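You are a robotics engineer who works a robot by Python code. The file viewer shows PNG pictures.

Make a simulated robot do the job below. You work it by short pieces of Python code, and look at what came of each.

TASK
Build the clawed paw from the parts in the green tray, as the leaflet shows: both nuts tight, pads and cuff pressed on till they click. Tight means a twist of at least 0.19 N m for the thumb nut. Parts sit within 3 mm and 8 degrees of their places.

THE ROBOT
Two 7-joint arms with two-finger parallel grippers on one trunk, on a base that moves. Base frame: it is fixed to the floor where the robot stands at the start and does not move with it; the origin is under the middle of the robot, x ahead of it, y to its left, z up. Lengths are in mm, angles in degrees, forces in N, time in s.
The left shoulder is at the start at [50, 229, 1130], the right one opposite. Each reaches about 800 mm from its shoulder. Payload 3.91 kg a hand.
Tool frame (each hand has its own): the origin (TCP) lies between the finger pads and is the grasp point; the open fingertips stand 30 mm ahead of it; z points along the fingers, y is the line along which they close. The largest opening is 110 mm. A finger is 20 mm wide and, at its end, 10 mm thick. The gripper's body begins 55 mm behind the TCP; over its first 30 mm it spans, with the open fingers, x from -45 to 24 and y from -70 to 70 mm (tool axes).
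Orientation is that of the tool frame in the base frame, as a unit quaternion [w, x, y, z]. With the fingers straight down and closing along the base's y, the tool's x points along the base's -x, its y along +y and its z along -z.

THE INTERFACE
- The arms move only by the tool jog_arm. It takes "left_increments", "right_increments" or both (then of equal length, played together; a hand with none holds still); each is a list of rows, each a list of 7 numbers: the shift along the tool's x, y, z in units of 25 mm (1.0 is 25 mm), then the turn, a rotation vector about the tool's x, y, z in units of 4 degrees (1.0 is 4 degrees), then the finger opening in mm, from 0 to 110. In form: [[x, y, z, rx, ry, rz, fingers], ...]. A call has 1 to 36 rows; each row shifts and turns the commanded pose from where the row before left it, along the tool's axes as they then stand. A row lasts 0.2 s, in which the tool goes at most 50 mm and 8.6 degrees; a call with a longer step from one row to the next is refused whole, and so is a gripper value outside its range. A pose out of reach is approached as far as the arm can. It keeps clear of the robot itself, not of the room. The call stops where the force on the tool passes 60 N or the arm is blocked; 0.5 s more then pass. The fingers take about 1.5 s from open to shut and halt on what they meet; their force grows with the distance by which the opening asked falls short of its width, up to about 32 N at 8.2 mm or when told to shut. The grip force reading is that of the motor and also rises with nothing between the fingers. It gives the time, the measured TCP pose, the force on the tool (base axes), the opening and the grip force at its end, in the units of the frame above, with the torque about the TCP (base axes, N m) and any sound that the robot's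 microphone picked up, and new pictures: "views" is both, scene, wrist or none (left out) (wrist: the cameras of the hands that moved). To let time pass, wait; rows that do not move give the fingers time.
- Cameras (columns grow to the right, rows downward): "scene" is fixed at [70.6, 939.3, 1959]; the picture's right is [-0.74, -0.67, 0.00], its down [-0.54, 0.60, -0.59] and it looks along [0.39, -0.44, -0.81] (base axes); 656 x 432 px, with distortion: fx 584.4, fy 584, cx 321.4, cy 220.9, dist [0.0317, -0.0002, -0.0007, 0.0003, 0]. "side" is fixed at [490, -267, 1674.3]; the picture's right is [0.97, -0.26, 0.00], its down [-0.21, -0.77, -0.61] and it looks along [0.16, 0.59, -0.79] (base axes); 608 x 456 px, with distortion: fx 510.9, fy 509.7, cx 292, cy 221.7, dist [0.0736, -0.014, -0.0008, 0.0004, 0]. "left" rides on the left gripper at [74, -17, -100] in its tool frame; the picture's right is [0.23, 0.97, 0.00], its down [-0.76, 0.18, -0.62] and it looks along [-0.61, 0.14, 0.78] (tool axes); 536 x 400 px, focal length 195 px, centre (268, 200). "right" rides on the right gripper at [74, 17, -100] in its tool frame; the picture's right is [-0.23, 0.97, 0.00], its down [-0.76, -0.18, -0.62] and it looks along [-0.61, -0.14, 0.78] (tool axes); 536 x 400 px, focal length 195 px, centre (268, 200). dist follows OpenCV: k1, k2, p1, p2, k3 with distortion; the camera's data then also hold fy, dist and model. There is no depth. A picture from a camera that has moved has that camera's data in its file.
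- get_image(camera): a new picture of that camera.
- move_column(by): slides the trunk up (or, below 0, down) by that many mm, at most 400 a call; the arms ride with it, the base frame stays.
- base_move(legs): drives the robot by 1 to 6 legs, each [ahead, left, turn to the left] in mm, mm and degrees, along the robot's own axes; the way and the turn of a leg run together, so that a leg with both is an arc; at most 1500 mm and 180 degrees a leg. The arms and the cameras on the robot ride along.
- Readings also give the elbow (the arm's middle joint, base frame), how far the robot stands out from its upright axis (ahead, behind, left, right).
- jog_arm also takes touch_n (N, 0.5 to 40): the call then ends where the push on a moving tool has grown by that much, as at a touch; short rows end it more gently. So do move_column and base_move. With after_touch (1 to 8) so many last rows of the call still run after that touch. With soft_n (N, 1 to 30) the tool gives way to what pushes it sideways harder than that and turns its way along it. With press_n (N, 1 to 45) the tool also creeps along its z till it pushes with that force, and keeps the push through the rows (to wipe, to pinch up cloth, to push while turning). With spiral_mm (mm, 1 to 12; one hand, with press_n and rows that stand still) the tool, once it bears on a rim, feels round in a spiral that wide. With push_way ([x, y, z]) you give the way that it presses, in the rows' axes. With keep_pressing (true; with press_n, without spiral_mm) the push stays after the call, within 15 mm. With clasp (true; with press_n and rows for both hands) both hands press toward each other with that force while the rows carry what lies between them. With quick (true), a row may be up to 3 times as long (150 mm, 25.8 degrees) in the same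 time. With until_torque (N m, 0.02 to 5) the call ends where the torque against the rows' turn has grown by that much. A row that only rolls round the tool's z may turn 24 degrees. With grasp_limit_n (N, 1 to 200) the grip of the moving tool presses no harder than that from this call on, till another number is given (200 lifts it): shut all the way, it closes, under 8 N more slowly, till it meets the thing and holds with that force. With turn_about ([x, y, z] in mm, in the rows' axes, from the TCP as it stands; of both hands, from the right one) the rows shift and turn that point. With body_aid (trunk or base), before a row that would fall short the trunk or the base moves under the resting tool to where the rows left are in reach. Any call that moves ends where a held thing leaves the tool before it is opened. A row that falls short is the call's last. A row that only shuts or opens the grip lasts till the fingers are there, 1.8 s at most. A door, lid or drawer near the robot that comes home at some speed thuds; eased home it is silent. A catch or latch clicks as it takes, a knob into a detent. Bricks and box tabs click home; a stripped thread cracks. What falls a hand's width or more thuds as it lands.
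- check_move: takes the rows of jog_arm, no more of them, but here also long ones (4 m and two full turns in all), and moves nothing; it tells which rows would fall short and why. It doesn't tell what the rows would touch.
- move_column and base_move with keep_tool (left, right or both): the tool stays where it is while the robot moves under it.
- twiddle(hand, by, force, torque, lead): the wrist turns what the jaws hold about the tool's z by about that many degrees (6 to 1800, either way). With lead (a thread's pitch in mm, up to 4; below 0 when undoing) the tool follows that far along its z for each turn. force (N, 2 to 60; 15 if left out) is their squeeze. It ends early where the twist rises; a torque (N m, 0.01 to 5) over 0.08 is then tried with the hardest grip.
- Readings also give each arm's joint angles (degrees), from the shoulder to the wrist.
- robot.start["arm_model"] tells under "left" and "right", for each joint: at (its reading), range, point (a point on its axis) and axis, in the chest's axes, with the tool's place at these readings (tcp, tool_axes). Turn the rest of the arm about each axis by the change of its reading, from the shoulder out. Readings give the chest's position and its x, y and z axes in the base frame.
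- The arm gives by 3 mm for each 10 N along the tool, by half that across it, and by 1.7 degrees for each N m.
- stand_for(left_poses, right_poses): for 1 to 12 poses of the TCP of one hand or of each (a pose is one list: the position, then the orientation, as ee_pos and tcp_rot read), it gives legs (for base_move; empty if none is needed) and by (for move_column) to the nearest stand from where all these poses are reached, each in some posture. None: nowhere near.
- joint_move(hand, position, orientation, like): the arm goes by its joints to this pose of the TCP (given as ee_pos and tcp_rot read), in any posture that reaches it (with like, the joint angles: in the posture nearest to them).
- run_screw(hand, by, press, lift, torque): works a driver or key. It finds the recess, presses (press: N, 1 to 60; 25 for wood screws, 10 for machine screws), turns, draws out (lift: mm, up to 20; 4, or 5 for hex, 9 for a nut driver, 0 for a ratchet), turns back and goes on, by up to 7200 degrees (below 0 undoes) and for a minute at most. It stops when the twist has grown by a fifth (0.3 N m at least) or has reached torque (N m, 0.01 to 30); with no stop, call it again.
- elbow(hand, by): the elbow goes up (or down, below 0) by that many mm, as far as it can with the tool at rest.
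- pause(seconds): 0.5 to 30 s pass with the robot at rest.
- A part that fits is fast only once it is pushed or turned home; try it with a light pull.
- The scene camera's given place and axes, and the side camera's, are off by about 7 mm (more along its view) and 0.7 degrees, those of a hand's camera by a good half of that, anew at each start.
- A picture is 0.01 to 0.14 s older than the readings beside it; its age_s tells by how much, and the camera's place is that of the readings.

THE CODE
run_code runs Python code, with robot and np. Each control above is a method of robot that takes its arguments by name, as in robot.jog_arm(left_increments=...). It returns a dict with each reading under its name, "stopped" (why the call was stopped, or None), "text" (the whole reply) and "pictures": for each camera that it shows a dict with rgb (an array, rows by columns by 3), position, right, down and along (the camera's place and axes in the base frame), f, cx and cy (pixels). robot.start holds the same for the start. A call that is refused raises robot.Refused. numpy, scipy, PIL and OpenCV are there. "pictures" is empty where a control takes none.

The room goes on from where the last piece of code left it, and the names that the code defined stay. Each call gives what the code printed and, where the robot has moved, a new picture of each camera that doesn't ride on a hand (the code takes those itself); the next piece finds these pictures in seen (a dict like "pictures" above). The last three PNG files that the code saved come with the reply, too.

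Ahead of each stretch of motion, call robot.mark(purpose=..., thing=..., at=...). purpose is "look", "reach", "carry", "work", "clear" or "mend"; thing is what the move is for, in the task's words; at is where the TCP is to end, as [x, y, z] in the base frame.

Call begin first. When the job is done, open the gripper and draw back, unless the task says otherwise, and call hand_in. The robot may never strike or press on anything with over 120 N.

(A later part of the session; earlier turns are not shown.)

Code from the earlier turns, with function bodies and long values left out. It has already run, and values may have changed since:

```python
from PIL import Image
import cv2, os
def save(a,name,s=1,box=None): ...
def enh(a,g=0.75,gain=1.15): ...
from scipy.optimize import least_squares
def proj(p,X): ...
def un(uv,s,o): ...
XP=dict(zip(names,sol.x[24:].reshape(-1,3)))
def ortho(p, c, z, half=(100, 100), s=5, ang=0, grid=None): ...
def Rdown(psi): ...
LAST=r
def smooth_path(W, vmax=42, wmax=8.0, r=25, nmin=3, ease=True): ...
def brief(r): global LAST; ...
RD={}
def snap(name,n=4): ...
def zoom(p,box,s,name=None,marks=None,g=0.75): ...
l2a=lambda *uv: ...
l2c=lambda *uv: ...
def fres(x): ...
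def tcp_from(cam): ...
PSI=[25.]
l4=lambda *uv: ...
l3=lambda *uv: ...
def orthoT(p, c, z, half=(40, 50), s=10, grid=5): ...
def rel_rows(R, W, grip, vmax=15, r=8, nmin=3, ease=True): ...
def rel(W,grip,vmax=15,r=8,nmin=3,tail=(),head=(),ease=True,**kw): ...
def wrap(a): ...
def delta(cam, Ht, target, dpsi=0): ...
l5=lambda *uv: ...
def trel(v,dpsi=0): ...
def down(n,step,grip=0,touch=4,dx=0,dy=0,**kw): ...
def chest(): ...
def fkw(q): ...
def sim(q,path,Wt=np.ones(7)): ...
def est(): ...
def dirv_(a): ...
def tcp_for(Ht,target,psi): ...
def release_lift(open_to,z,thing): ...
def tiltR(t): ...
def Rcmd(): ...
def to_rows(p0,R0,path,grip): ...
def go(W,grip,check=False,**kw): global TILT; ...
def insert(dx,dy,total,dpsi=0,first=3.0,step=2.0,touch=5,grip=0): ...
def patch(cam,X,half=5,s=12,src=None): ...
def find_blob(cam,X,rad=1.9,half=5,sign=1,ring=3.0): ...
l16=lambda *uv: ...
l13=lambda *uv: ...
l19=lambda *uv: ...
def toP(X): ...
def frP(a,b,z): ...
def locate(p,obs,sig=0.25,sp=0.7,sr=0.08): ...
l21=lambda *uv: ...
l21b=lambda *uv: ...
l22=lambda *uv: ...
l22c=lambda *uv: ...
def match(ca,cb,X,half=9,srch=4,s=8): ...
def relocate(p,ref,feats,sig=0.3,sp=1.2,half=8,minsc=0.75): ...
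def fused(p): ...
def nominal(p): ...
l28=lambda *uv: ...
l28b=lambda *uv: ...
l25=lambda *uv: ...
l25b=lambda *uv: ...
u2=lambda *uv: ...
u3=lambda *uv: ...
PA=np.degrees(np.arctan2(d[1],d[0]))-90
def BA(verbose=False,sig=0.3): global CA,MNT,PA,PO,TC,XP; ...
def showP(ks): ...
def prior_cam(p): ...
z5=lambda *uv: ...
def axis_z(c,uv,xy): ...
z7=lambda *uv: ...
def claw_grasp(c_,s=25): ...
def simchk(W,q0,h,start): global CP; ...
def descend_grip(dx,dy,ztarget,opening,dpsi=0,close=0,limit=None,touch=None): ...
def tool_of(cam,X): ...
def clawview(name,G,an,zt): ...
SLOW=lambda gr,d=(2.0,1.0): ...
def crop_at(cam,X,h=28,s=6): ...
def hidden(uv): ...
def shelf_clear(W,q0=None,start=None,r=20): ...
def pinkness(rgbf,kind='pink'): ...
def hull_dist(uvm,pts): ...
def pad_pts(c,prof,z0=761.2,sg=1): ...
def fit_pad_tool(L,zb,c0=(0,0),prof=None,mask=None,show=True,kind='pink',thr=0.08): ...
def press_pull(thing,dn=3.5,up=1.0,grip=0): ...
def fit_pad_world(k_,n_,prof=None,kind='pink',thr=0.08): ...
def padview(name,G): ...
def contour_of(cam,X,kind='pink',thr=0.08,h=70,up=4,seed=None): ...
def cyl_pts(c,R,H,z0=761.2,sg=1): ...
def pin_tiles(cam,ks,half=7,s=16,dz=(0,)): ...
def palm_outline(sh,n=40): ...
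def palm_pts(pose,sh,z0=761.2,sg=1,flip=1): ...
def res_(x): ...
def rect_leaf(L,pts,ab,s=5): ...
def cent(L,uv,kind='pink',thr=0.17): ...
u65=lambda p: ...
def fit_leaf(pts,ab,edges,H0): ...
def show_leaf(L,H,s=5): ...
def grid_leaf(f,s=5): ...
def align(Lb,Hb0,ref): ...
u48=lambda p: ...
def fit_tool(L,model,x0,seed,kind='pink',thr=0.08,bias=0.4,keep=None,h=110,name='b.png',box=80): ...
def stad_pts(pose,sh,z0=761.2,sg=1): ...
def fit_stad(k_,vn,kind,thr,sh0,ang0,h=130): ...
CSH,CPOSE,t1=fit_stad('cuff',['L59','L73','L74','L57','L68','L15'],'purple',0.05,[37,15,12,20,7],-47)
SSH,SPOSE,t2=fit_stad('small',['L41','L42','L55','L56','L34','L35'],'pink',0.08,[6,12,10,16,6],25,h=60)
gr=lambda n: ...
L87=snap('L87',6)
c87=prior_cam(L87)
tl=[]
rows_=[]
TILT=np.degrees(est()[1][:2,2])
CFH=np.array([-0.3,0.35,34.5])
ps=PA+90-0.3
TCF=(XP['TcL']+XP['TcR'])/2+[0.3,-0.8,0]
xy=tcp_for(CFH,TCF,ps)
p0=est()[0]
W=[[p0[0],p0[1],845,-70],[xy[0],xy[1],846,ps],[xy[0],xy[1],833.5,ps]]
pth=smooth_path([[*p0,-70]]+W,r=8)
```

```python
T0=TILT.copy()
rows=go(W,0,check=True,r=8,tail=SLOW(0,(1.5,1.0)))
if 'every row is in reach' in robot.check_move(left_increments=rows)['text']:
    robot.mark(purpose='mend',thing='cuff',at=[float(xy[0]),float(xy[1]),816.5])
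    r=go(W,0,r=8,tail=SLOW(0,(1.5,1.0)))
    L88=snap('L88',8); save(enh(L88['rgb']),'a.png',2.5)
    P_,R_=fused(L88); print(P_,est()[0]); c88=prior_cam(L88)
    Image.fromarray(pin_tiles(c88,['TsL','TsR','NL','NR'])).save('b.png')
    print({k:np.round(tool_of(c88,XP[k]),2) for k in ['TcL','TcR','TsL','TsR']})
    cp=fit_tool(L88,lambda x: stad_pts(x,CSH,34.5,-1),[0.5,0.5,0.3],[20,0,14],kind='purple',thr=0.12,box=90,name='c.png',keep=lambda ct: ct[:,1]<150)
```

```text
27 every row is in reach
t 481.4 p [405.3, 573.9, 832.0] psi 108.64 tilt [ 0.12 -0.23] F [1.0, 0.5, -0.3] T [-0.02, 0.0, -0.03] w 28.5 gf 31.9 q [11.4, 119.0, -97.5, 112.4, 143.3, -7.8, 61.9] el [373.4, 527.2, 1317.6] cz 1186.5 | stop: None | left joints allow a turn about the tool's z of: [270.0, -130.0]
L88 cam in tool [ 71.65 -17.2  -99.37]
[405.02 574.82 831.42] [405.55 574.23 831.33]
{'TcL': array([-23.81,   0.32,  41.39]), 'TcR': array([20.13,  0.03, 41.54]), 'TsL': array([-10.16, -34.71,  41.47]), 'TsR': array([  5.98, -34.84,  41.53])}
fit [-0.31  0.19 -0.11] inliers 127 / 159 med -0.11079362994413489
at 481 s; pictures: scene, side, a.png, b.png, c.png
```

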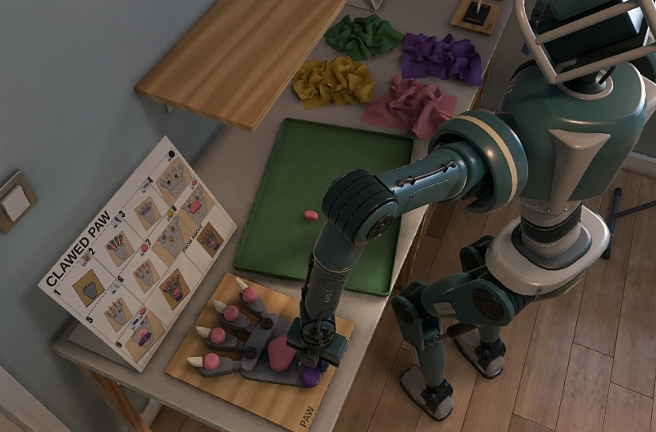

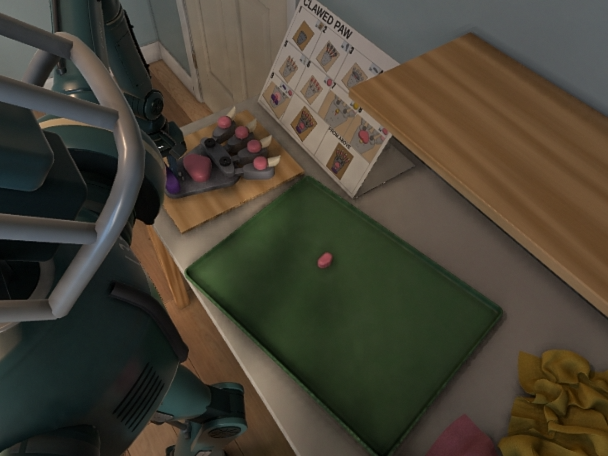

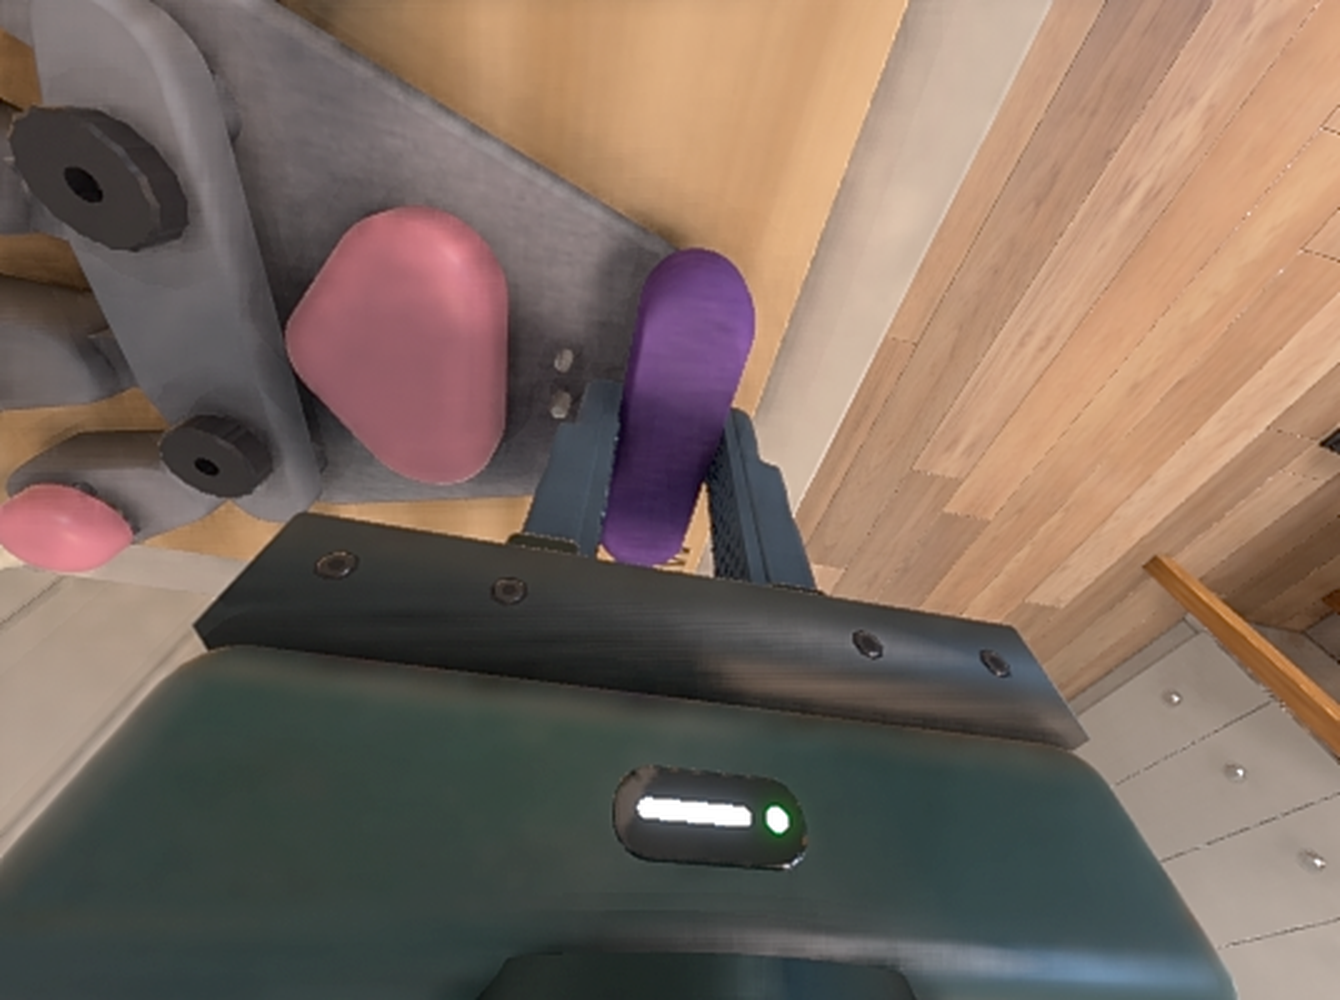

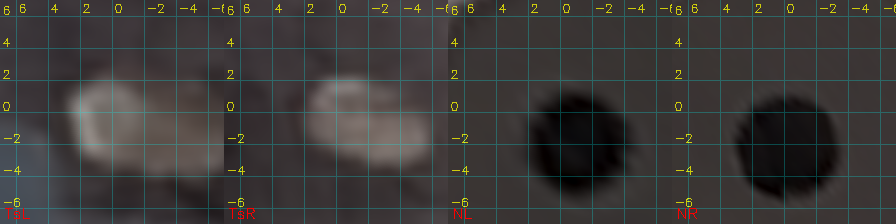

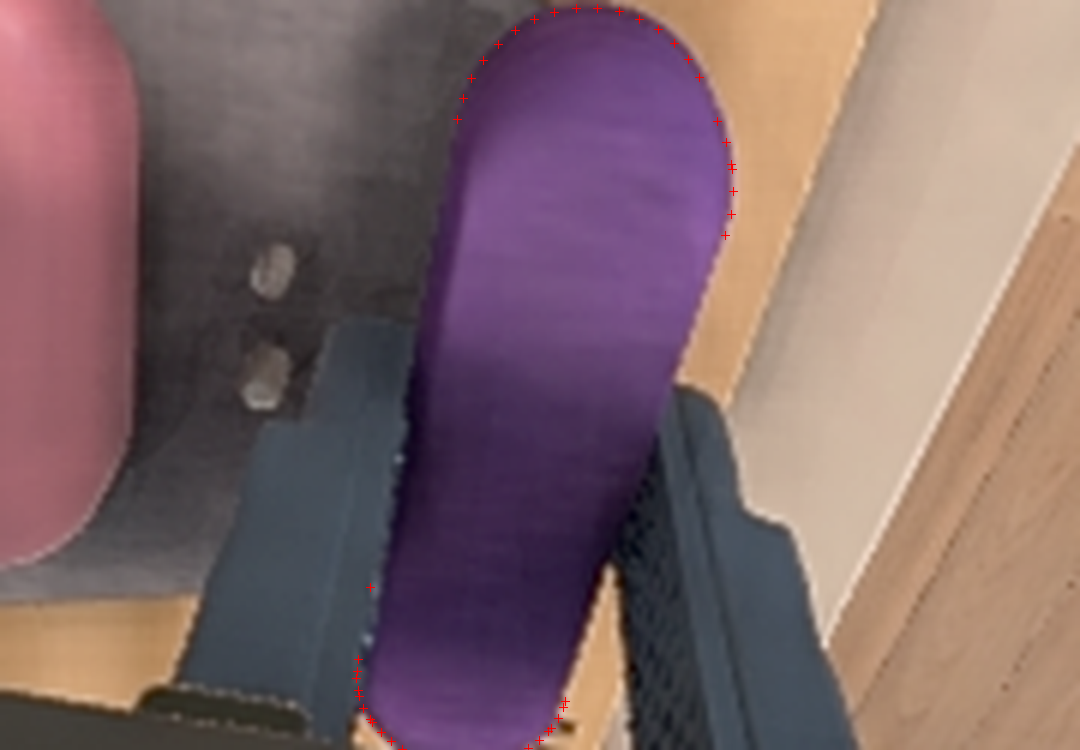

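```python
robot.mark(purpose='work',thing='cuff',at=[float(xy[0]),float(xy[1]),816.5])
r=insert(-0.9,-0.15,19,first=3,step=2,touch=6)
print(est()[0])
L89=snap('L89',8); save(enh(L89['rgb']),'a.png',2.5); c89=prior_cam(L89); print(fused(L89)[0])
Image.fromarray(pin_tiles(c89,['TsL','TsR','NL','NR'])).save('b.png')
print({k:np.round(tool_of(c89,XP[k]),2) for k in ['TcL','TcR','TsL','TsR']})
```

```text
t 484.2 p [404.8, 575.2, 815.8] psi 108.64 tilt [-0.16 -0.03] F [0.7, -2.5, -0.1] T [0.13, 0.14, -0.04] w 28.5 gf 31.9 q [10.3, 115.8, -97.4, 110.5, 143.0, -6.1, 62.7] el [379.0, 535.3, 1301.6] cz 1186.4 | stop: stopped in row 11 (left hand): the force on the tool changed by as much as was asked; the commanded pose now lies on the row's line, as far along as the tool got | left joints allow a turn about the tool's z of: [270.0, -130.0] / heard: snap / stopped in row 11 (left hand): the force on the tool changed by as much as was asked; the commanded pose now lies on the row's line, as far along as the tool got
[405.03 575.47 814.91]
L89 cam in tool [ 73.32 -16.34 -99.18]
[404.41 575.21 815.12]
{'TcL': array([-23.07,  -0.22,  25.21]), 'TcR': array([20.88, -0.55, 25.15]), 'TsL': array([ -9.44, -35.26,  25.11]), 'TsR': array([  6.69, -35.41,  25.09])}
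at 484 s; pictures: scene, side, a.png, b.png
```

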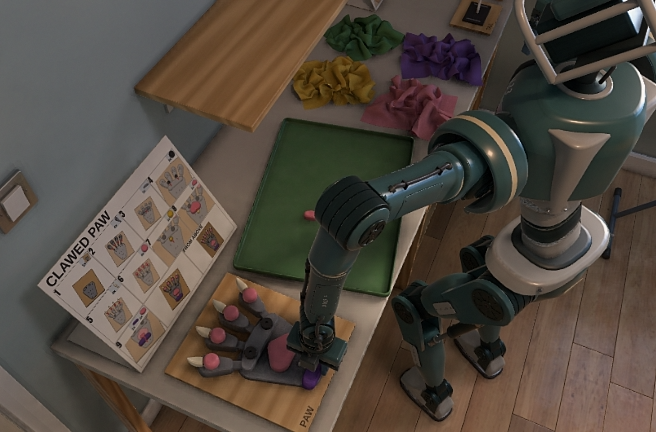

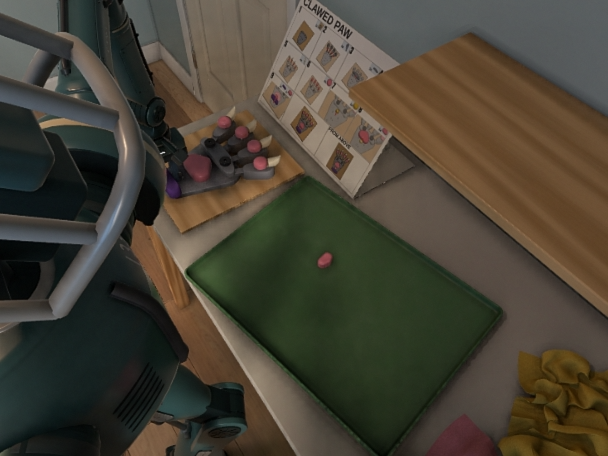

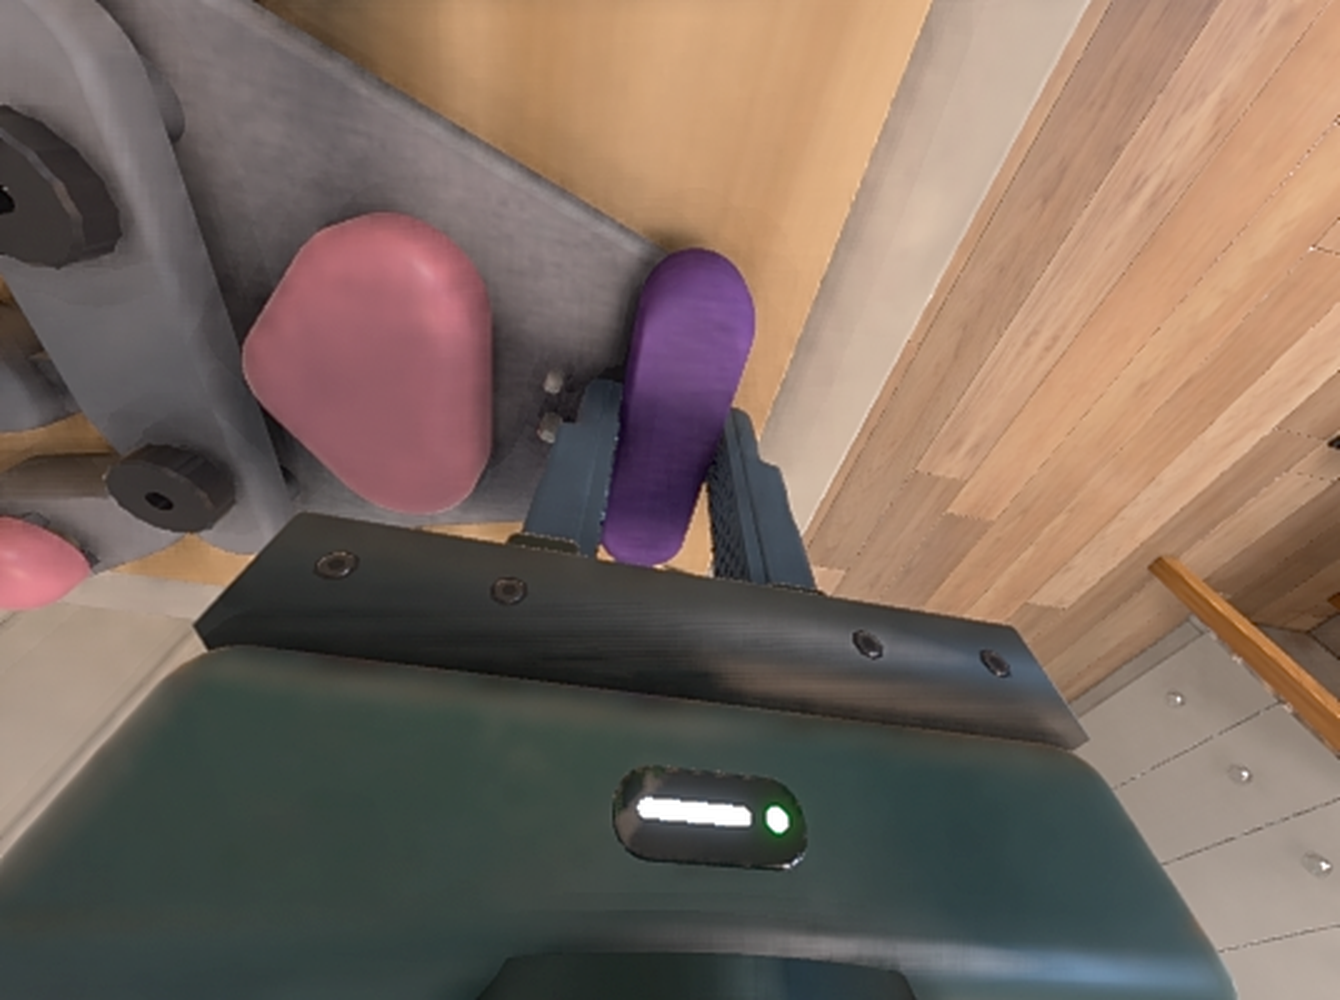

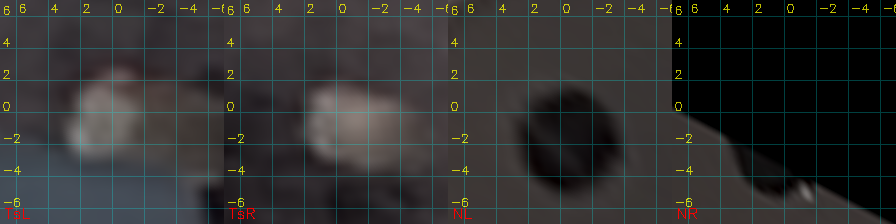

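```python
r=press_pull('cuff',dn=4.5,up=1.6); print(est()[0])
vn=['L41','L42','L55','L56','L34','L35','L2','L31','L32']
CT=[(prior_cam(RD[n_]),contour_of(prior_cam(RD[n_]),XP['small']-[0,0,4],thr=0.08,h=60)) for n_ in vn]
CT=[(c,ct) for c,ct in CT if ct is not None]
for ang0 in (122.5,-57.5):
    def res_(x):
        r=[(hull_dist(proj(c,palm_pts(np.r_[x[8+2*i:10+2*i],x[7]],x[:7])),ct)-0.4) for i,(c,ct) in enumerate(CT)]
        P=x[8:].reshape(-1,2); return np.concatenate(r+[((P-P.mean(0))/1.0).ravel()])
    x0=np.r_[8,10,4,9,11,16,4,ang0,np.tile(SPOSE[:2],len(CT))]
    s=least_squares(res_,x0,loss='cauchy',f_scale=0.5,bounds=(np.r_[2,4,0,3,0,10,0,ang0-30,x0[8:]-20],np.r_[15,16,15,16,18,22,10,ang0+30,x0[8:]+20]))
    print(np.round(s.x[:8],2),s.x[8:].reshape(-1,2).mean(0),'cost',s.cost,np.median(np.abs(s.fun)))
    if ang0>0: sA=s
    else: sB=s
Image.fromarray(np.hstack([ortho(prior_cam(RD[n_]),XP['small'],z,half=(30,30),s=7,ang=122.5,grid=5) for n_,z in (('L20',766),('L34',766),('L55',766))])).save('b.png')
Image.fromarray(np.hstack([zoom(RD['L82'],(370,195,440,255),10),zoom(RD['L81'],(355,175,425,235),10)])).save('a.png')
```

```text
t 485.1 p [404.8, 575.2, 815.8] psi 108.64 tilt [-0.16 -0.03] F [-0.4, -1.5, 9.8] T [0.01, 0.09, -0.03] w 28.5 gf 32.1 q [10.3, 115.7, -97.4, 110.3, 143.0, -6.2, 62.7] el [382.6, 532.9, 1301.4] cz 1186.5 | stop: None | left joints allow a turn about the tool's z of: [270.0, -130.0]
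t 486.2 p [404.8, 575.2, 815.8] psi 108.65 tilt [-0.13 -0.19] F [-1.1, 0.0, -5.7] T [0.15, 0.11, 0.01] w 28.5 gf 32.1 q [10.1, 115.9, -97.3, 110.7, 142.9, -6.0, 62.9] el [380.5, 533.0, 1300.0] cz 1187.3 | stop: None | left joints allow a turn about the tool's z of: [270.0, -130.0]
[404.82 575.15 816.75]
[  7.37  10.52   2.98   7.45  10.91  16.37   7.8  122.26] [696.52 285.4 ] cost 73.93081318611974 0.21127441454459017
[  7.78  10.26   3.24   9.89  10.04  15.39   4.52 -57.51] [696.5  285.55] cost 31.618191921830885 0.167325452040609
at 486 s; pictures: scene, side, b.png, a.png
```

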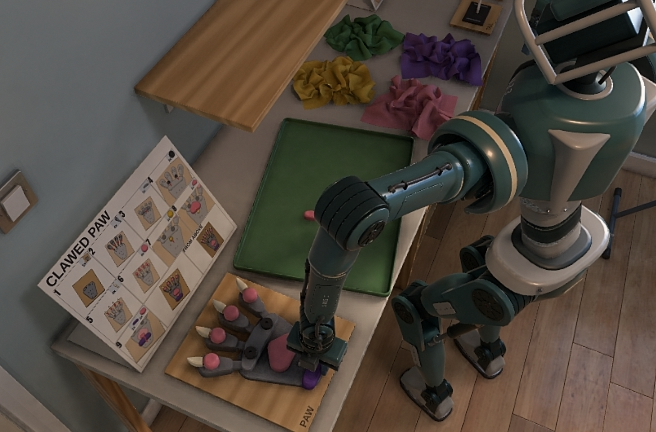

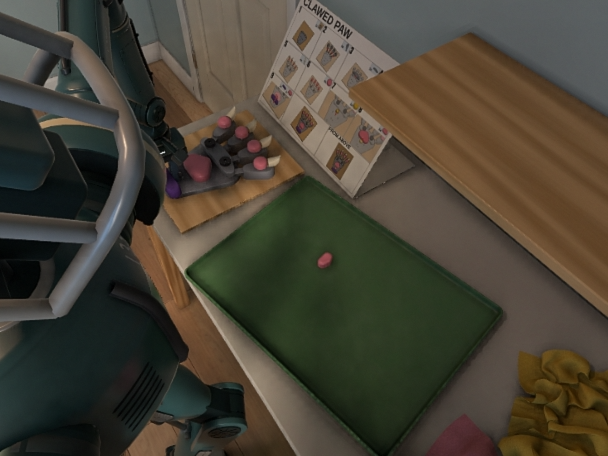

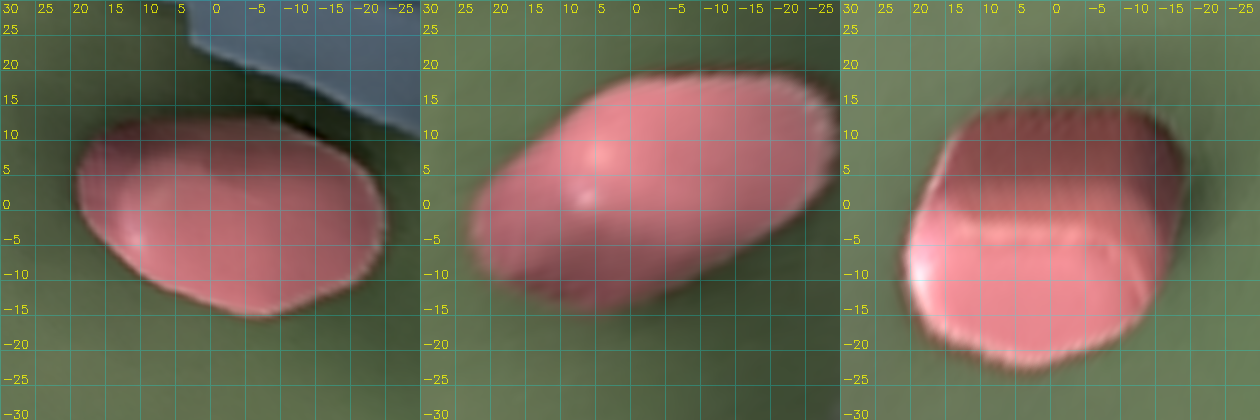

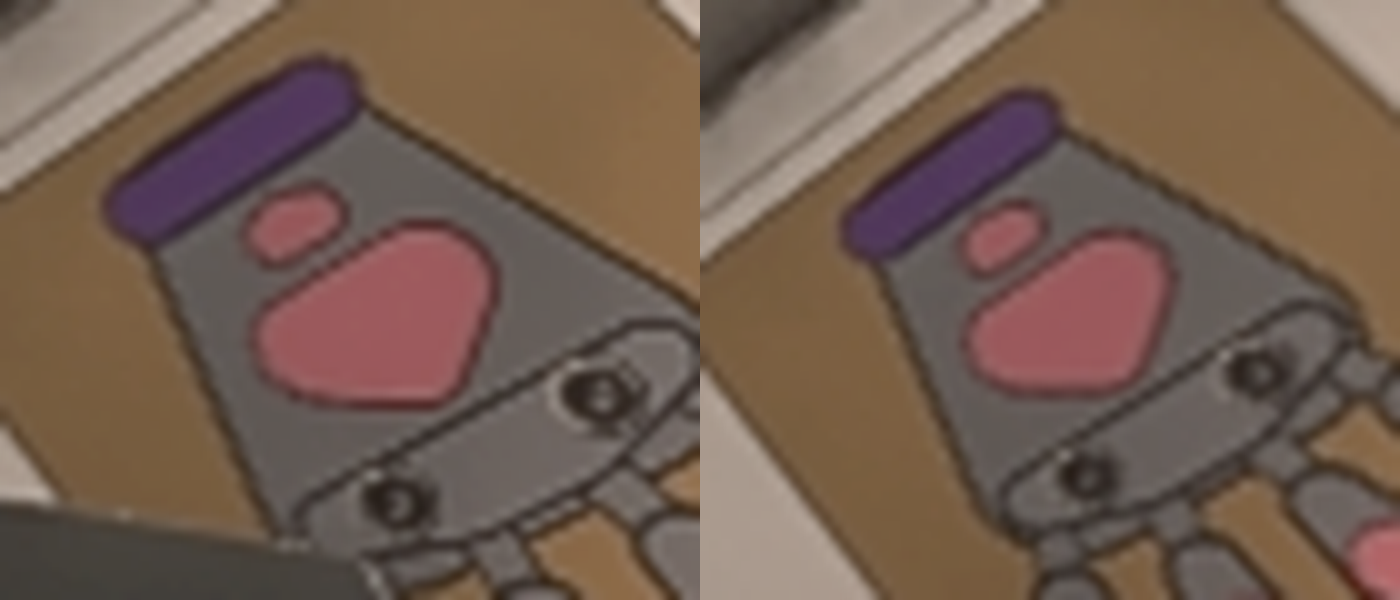

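```python
u82=lambda p: un(p,10,np.array([370,195])); 
P82=[u82((398,503)),u82((601,398)),cent(RD['L82'],(1153/2.5,610/2.5),thr=0.22),cent(RD['L82'],(1119/2.5,645/2.5),thr=0.22),cent(RD['L82'],(1074/2.5,663/2.5),thr=0.22),u82((234,151))]
AB82=[(0,-37),(0,37),(65.5,84.7),(82.3,28.9),(82.3,-28.9),(-134.3,0)]
f25=lambda p: np.array(p)/2.5-0.5
ED82=[(0,[f25(p) for p in [(897,553),(1052,452)]]),(1,[f25(p) for p in [(1052,452),(1272,660)]]),(0,[f25(p) for p in [(1272,660),(1085,728)]]),(1,[f25(p) for p in [(897,553),(940,612)]])]
H82=fit_leaf(P82,AB82,ED82,cv2.findHomography(np.array(AB82,np.float32),np.array(P82,np.float32),0)[0])
f82=show_leaf(RD['L82'],H82)
Image.fromarray(grid_leaf(f82)).resize((980,1260),Image.LANCZOS).save('a.png')
```

```text
res [ 0.4  0.1 -0.1 -0.5 -0.9  0.1  0.   0.6  0.6  0.  -0.  -0.2 -0.1  0.1  0.2 -0.2  0.4 -0.4  0.3 -0.3] edges [-170.92  135.45  155.17 -134.64]
at 486 s; pictures: a.png
```

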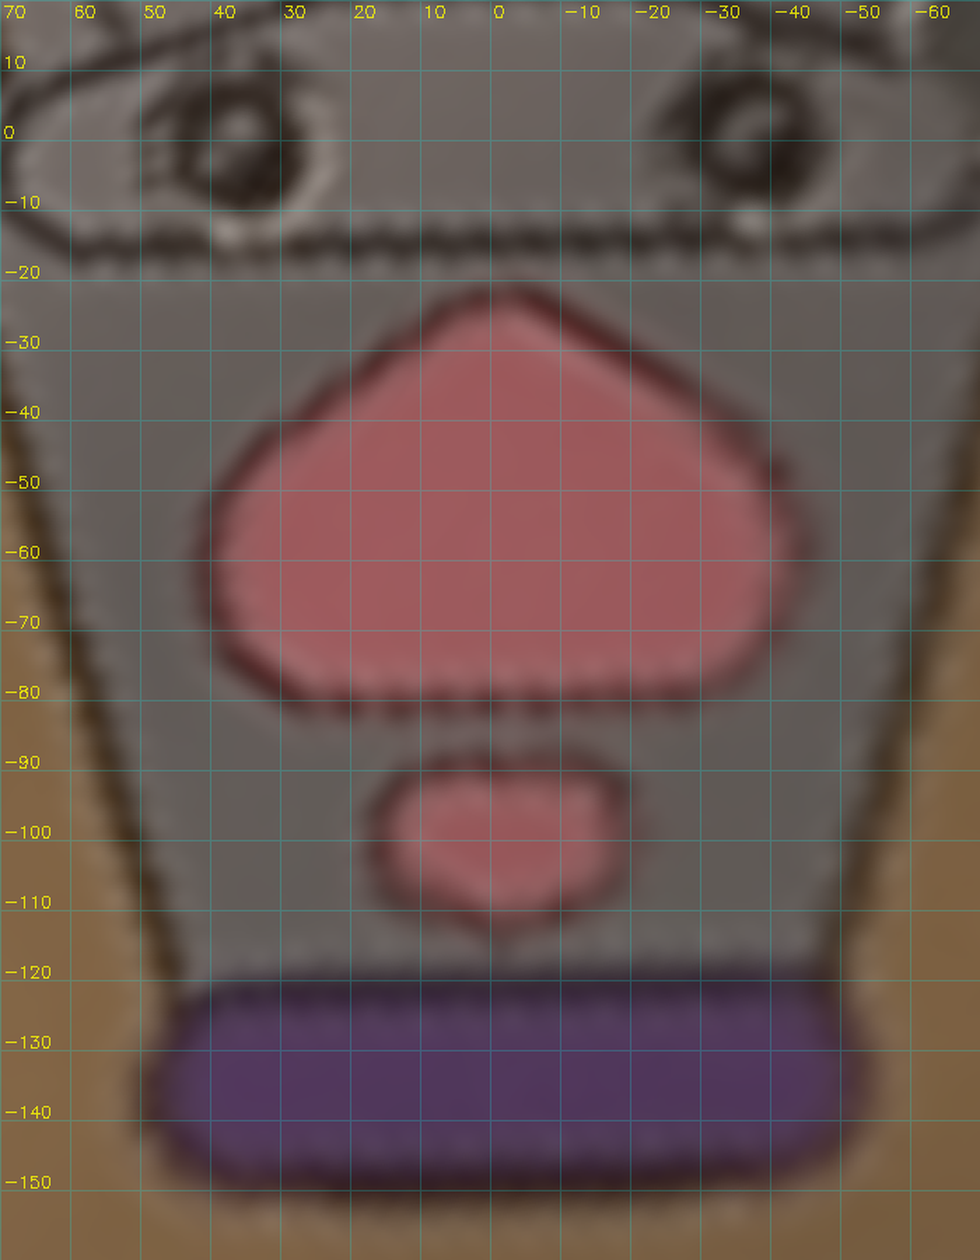

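```python
SSH=sB.x[:7]; SP=sB.x[8:].reshape(-1,2).mean(0); print(SSH,SP)
p0=est()[0]
W=[[p0[0],p0[1],858,PSI[0]],[520,450,852,112],[SP[0],SP[1],830,122.5],[SP[0],SP[1],815,122.5]]
print(shelf_clear(W))
gr=lambda n:[36,36,36]+[47]*(n-3)
rows=go(W,gr,check=True,r=20,tail=SLOW(47)+[[0,0,18/25,0,0,0,47]])
```

```text
[ 7.78 10.26  3.24  9.89 10.04 15.39  4.52] [696.5  285.55]
(array([402., 394., 355., 316., 278., 242., 208., 178., 161., 145., 131., 120., 118.]), array([-64.43, 147.  ,  -5.51, 108.35, 162.79,  -6.4 , 132.46]))
16 every row is in reach
at 486 s; pictures: scene, side
```

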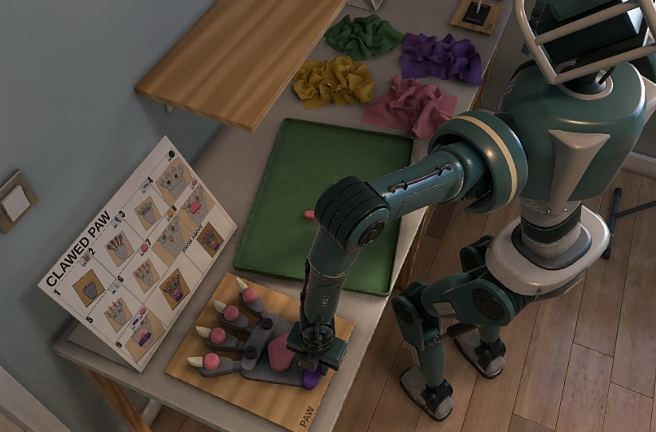

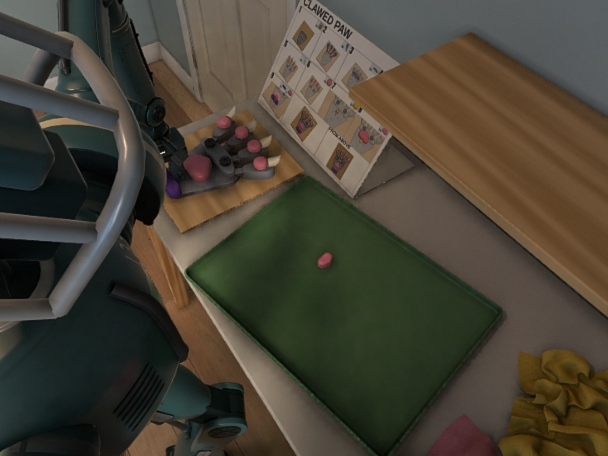

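```python
TSF=(XP['TsL']+XP['TsR'])/2+[0.2,-0.7,0]; print(TSF)
W2=[[SP[0],SP[1],828,120],[520,480,852,55],[TSF[0],TSF[1],854,PA],[TSF[0],TSF[1],815,PA]]
pth2=smooth_path([[SP[0],SP[1],794,122.5]]+W2,r=20)
T_=TILT; TILT=np.zeros(2); rows2=to_rows([SP[0],SP[1],794],Rdown(122.5),pth2,47); TILT=T_
print(len(rows),len(rows2))
ck=robot.check_move(left_increments=rows+rows2); print(ck['text']); print([k for k in ck])
```

```text
[437.61 587.13 789.97]
16 16
every row is in reach
['stopped', 'text', 'every row is in reach', 'pictures']
at 486 s; pictures: scene, side
```

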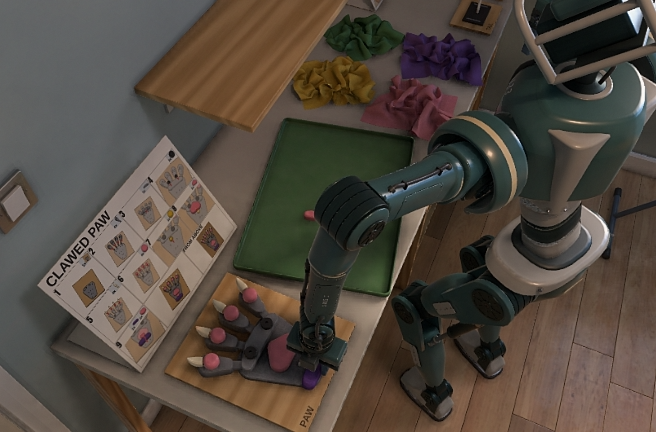

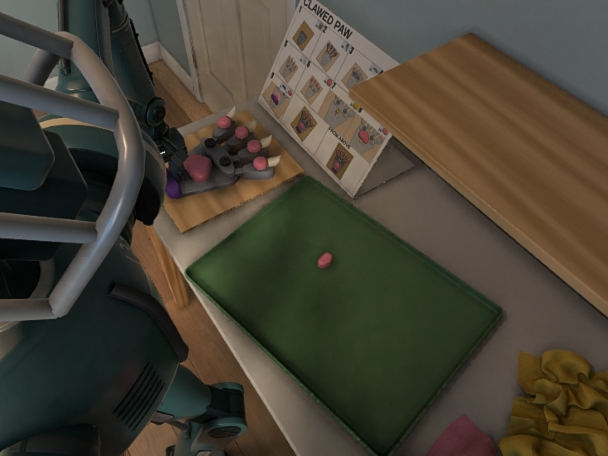

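```python
release_lift(35,858,'cuff')
p0=est()[0]
robot.mark(purpose='reach',thing='small pad',at=[float(SP[0]),float(SP[1]),794])
W=[[p0[0],p0[1],858,PSI[0]],[520,450,852,112],[SP[0],SP[1],832,122.5],[SP[0],SP[1],817,122.5]]
gr=lambda n:[35,35,35]+[47]*(n-3)
r=go(W,gr,r=20,tail=SLOW(47))
L90=snap('L90',8); save(enh(L90['rgb']),'a.png',2.5)
zc=(fused(L90)[0][2]+LAST['left_ee_pos'][2])/2; print(zc,est()[0])
sp=fit_tool(L90,lambda x: palm_pts(x,SSH,zc-761.2,-1),[0.5,0.5,0.5],[0,0,zc-774],box=40)
```

```text
t 487.4 p [404.8, 575.3, 815.9] psi 108.64 tilt [-0.16 -0.03] F [-0.3, -0.1, -0.2] T [0.0, 0.03, -0.01] w 34.6 gf 0.0 q [10.1, 115.8, -97.3, 110.6, 142.8, -6.1, 62.9] el [380.1, 534.4, 1302.3] cz 1186.7 | stop: None | left joints allow a turn about the tool's z of: [270.0, -130.0]
t 491.6 p [696.4, 285.9, 816.4] psi 122.36 tilt [-0.17 -0.3 ] F [-0.1, -0.3, -0.4] T [-0.01, 0.0, -0.03] w 46.8 gf 0.0 q [18.2, 56.4, -33.6, 107.6, 56.7, -89.3, 165.8] el [468.2, 477.7, 1018.4] cz 1186.4 | stop: None | left joints allow a turn about the tool's z of: [340.0, -40.0]
L90 cam in tool [ 74.72 -16.24 -99.97]
816.2748608642779 [697.09 285.85 815.71]
fit [-2.01 -0.69 -3.77] inliers 145 / 153 med 0.035562011671095184
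at 492 s; pictures: scene, side, a.png, b.png
```

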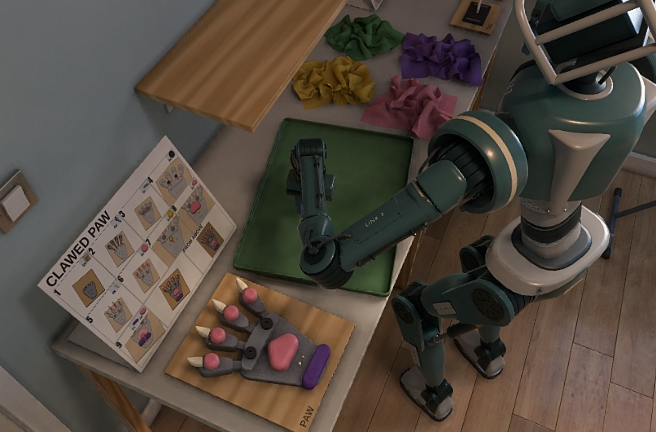

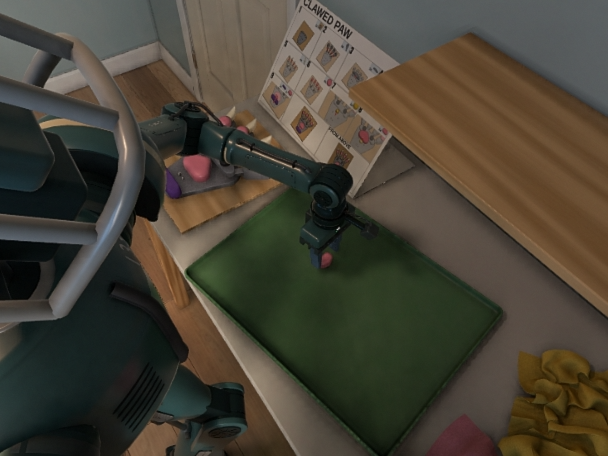

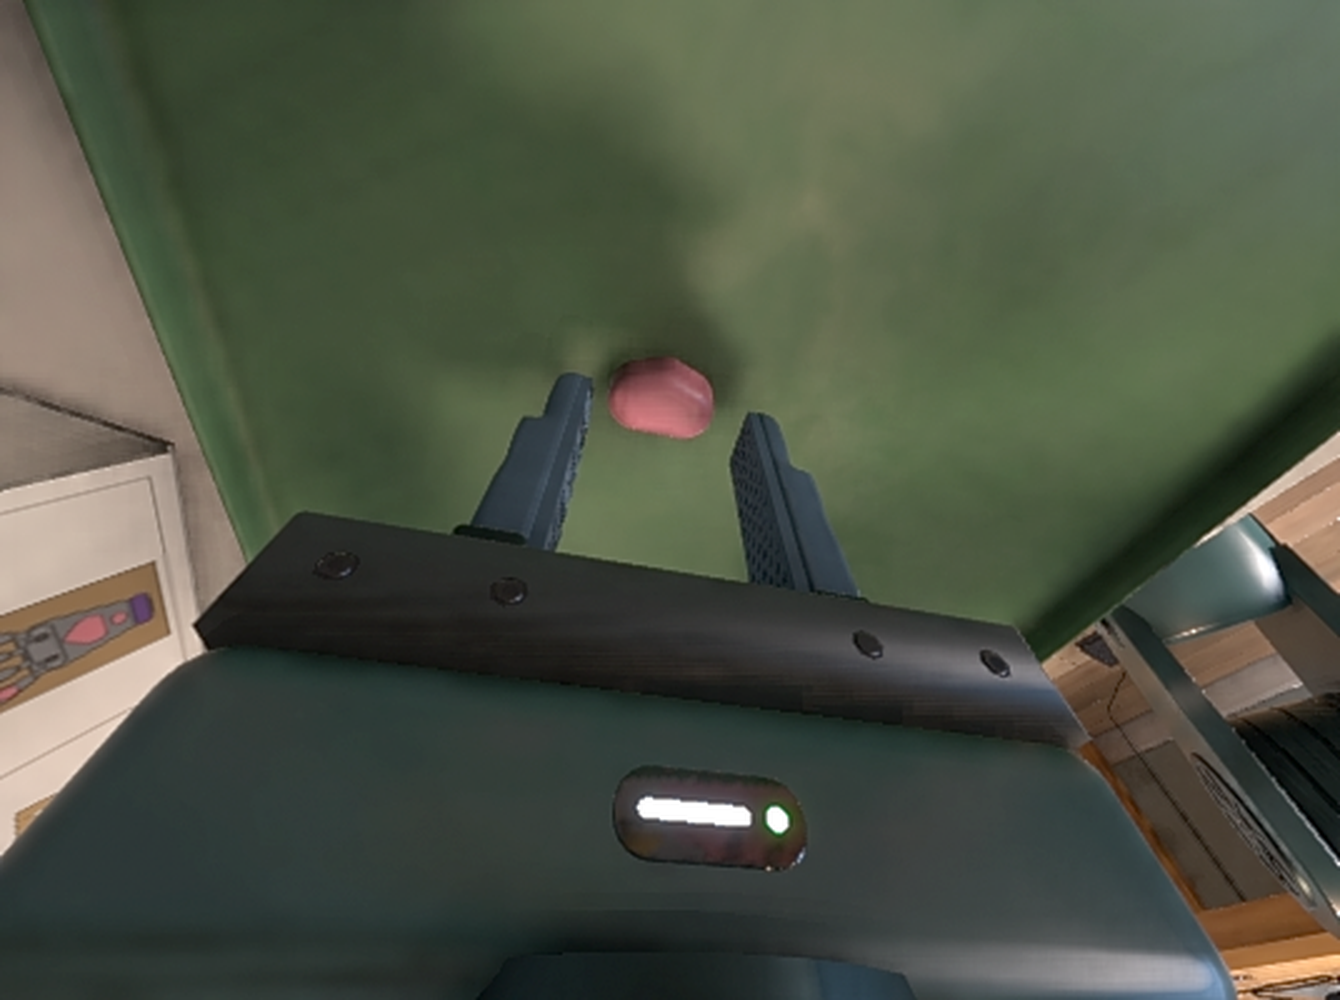

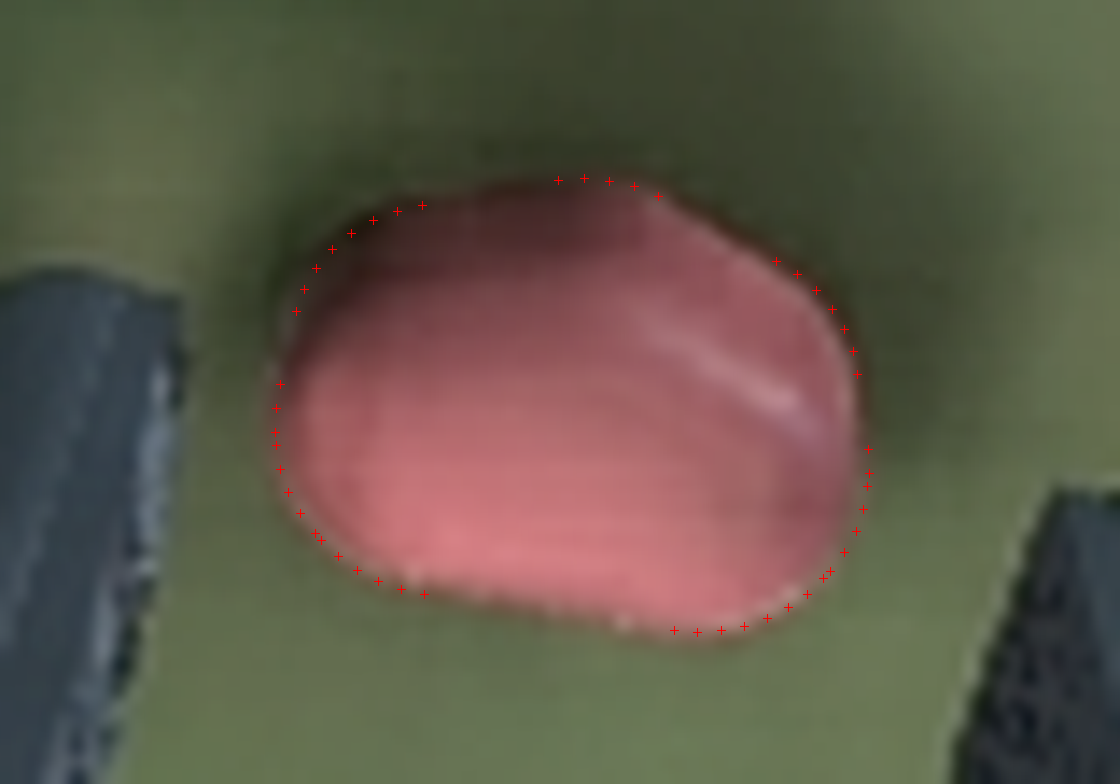

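```python
Image.fromarray(np.hstack([orthoT(L90,(-2,0),zc-774.5,half=(24,24),s=13,grid=2),orthoT(L90,(-2,0),zc-761.2,half=(24,24),s=13,grid=2)])).save('b.png')
```

```text
at 492 s; pictures: b.png
```

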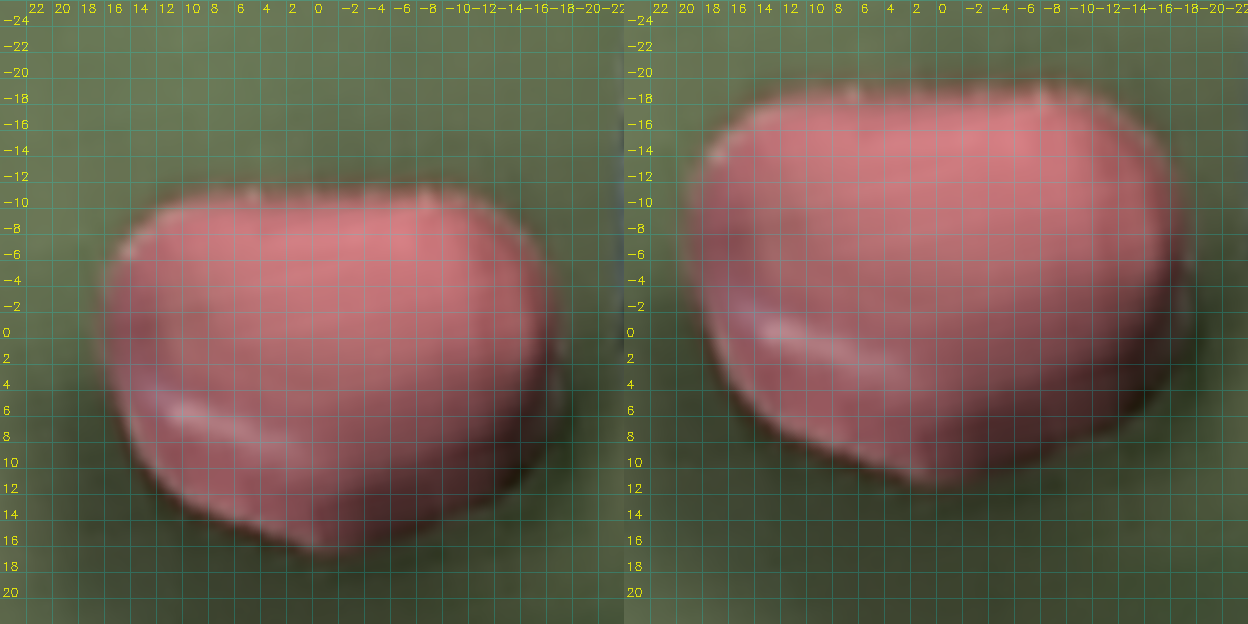

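```python
r=descend_grip(-1.4,-0.5,794.0,47)
L91=snap('L91',8); save(enh(L91['rgb']),'a.png',2.5)
zc=(fused(L91)[0][2]+est()[0][2])/2; print(zc,fused(L91)[0],est()[0]); zbs=zc-761.2
sp=fit_tool(L91,lambda x: palm_pts(x,SSH,zbs,-1),[0.5,0.5,0.5],[0,0,zc-774],box=40,name='c.png')
Image.fromarray(np.hstack([orthoT(L91,(-2,0),zc-774.5,half=(24,24),s=13,grid=2),orthoT(L91,(-2,0),zc-761.2,half=(24,24),s=13,grid=2)])).save('b.png')
```

```text
t 493.4 p [696.5, 288.1, 792.9] psi 122.36 tilt [ 0.1  -0.06] F [0.2, 0.1, 3.0] T [0.0, -0.07, -0.02] w 34.9 gf 32.2 q [16.7, 55.2, -34.6, 105.4, 54.3, -86.6, 164.9] el [464.7, 478.1, 1013.9] cz 1186.4 | stop: None | left joints allow a turn about the tool's z of: [340.0, -60.0]
L91 cam in tool [  74.6   -15.92 -101.05]
793.1108153825805 [696.2  287.27 793.16] [696.66 287.61 793.07]
fit [-0.06  1.   -2.19] inliers 145 / 174 med -0.0966183999164173
at 493 s; pictures: scene, side, a.png, c.png, b.png
```

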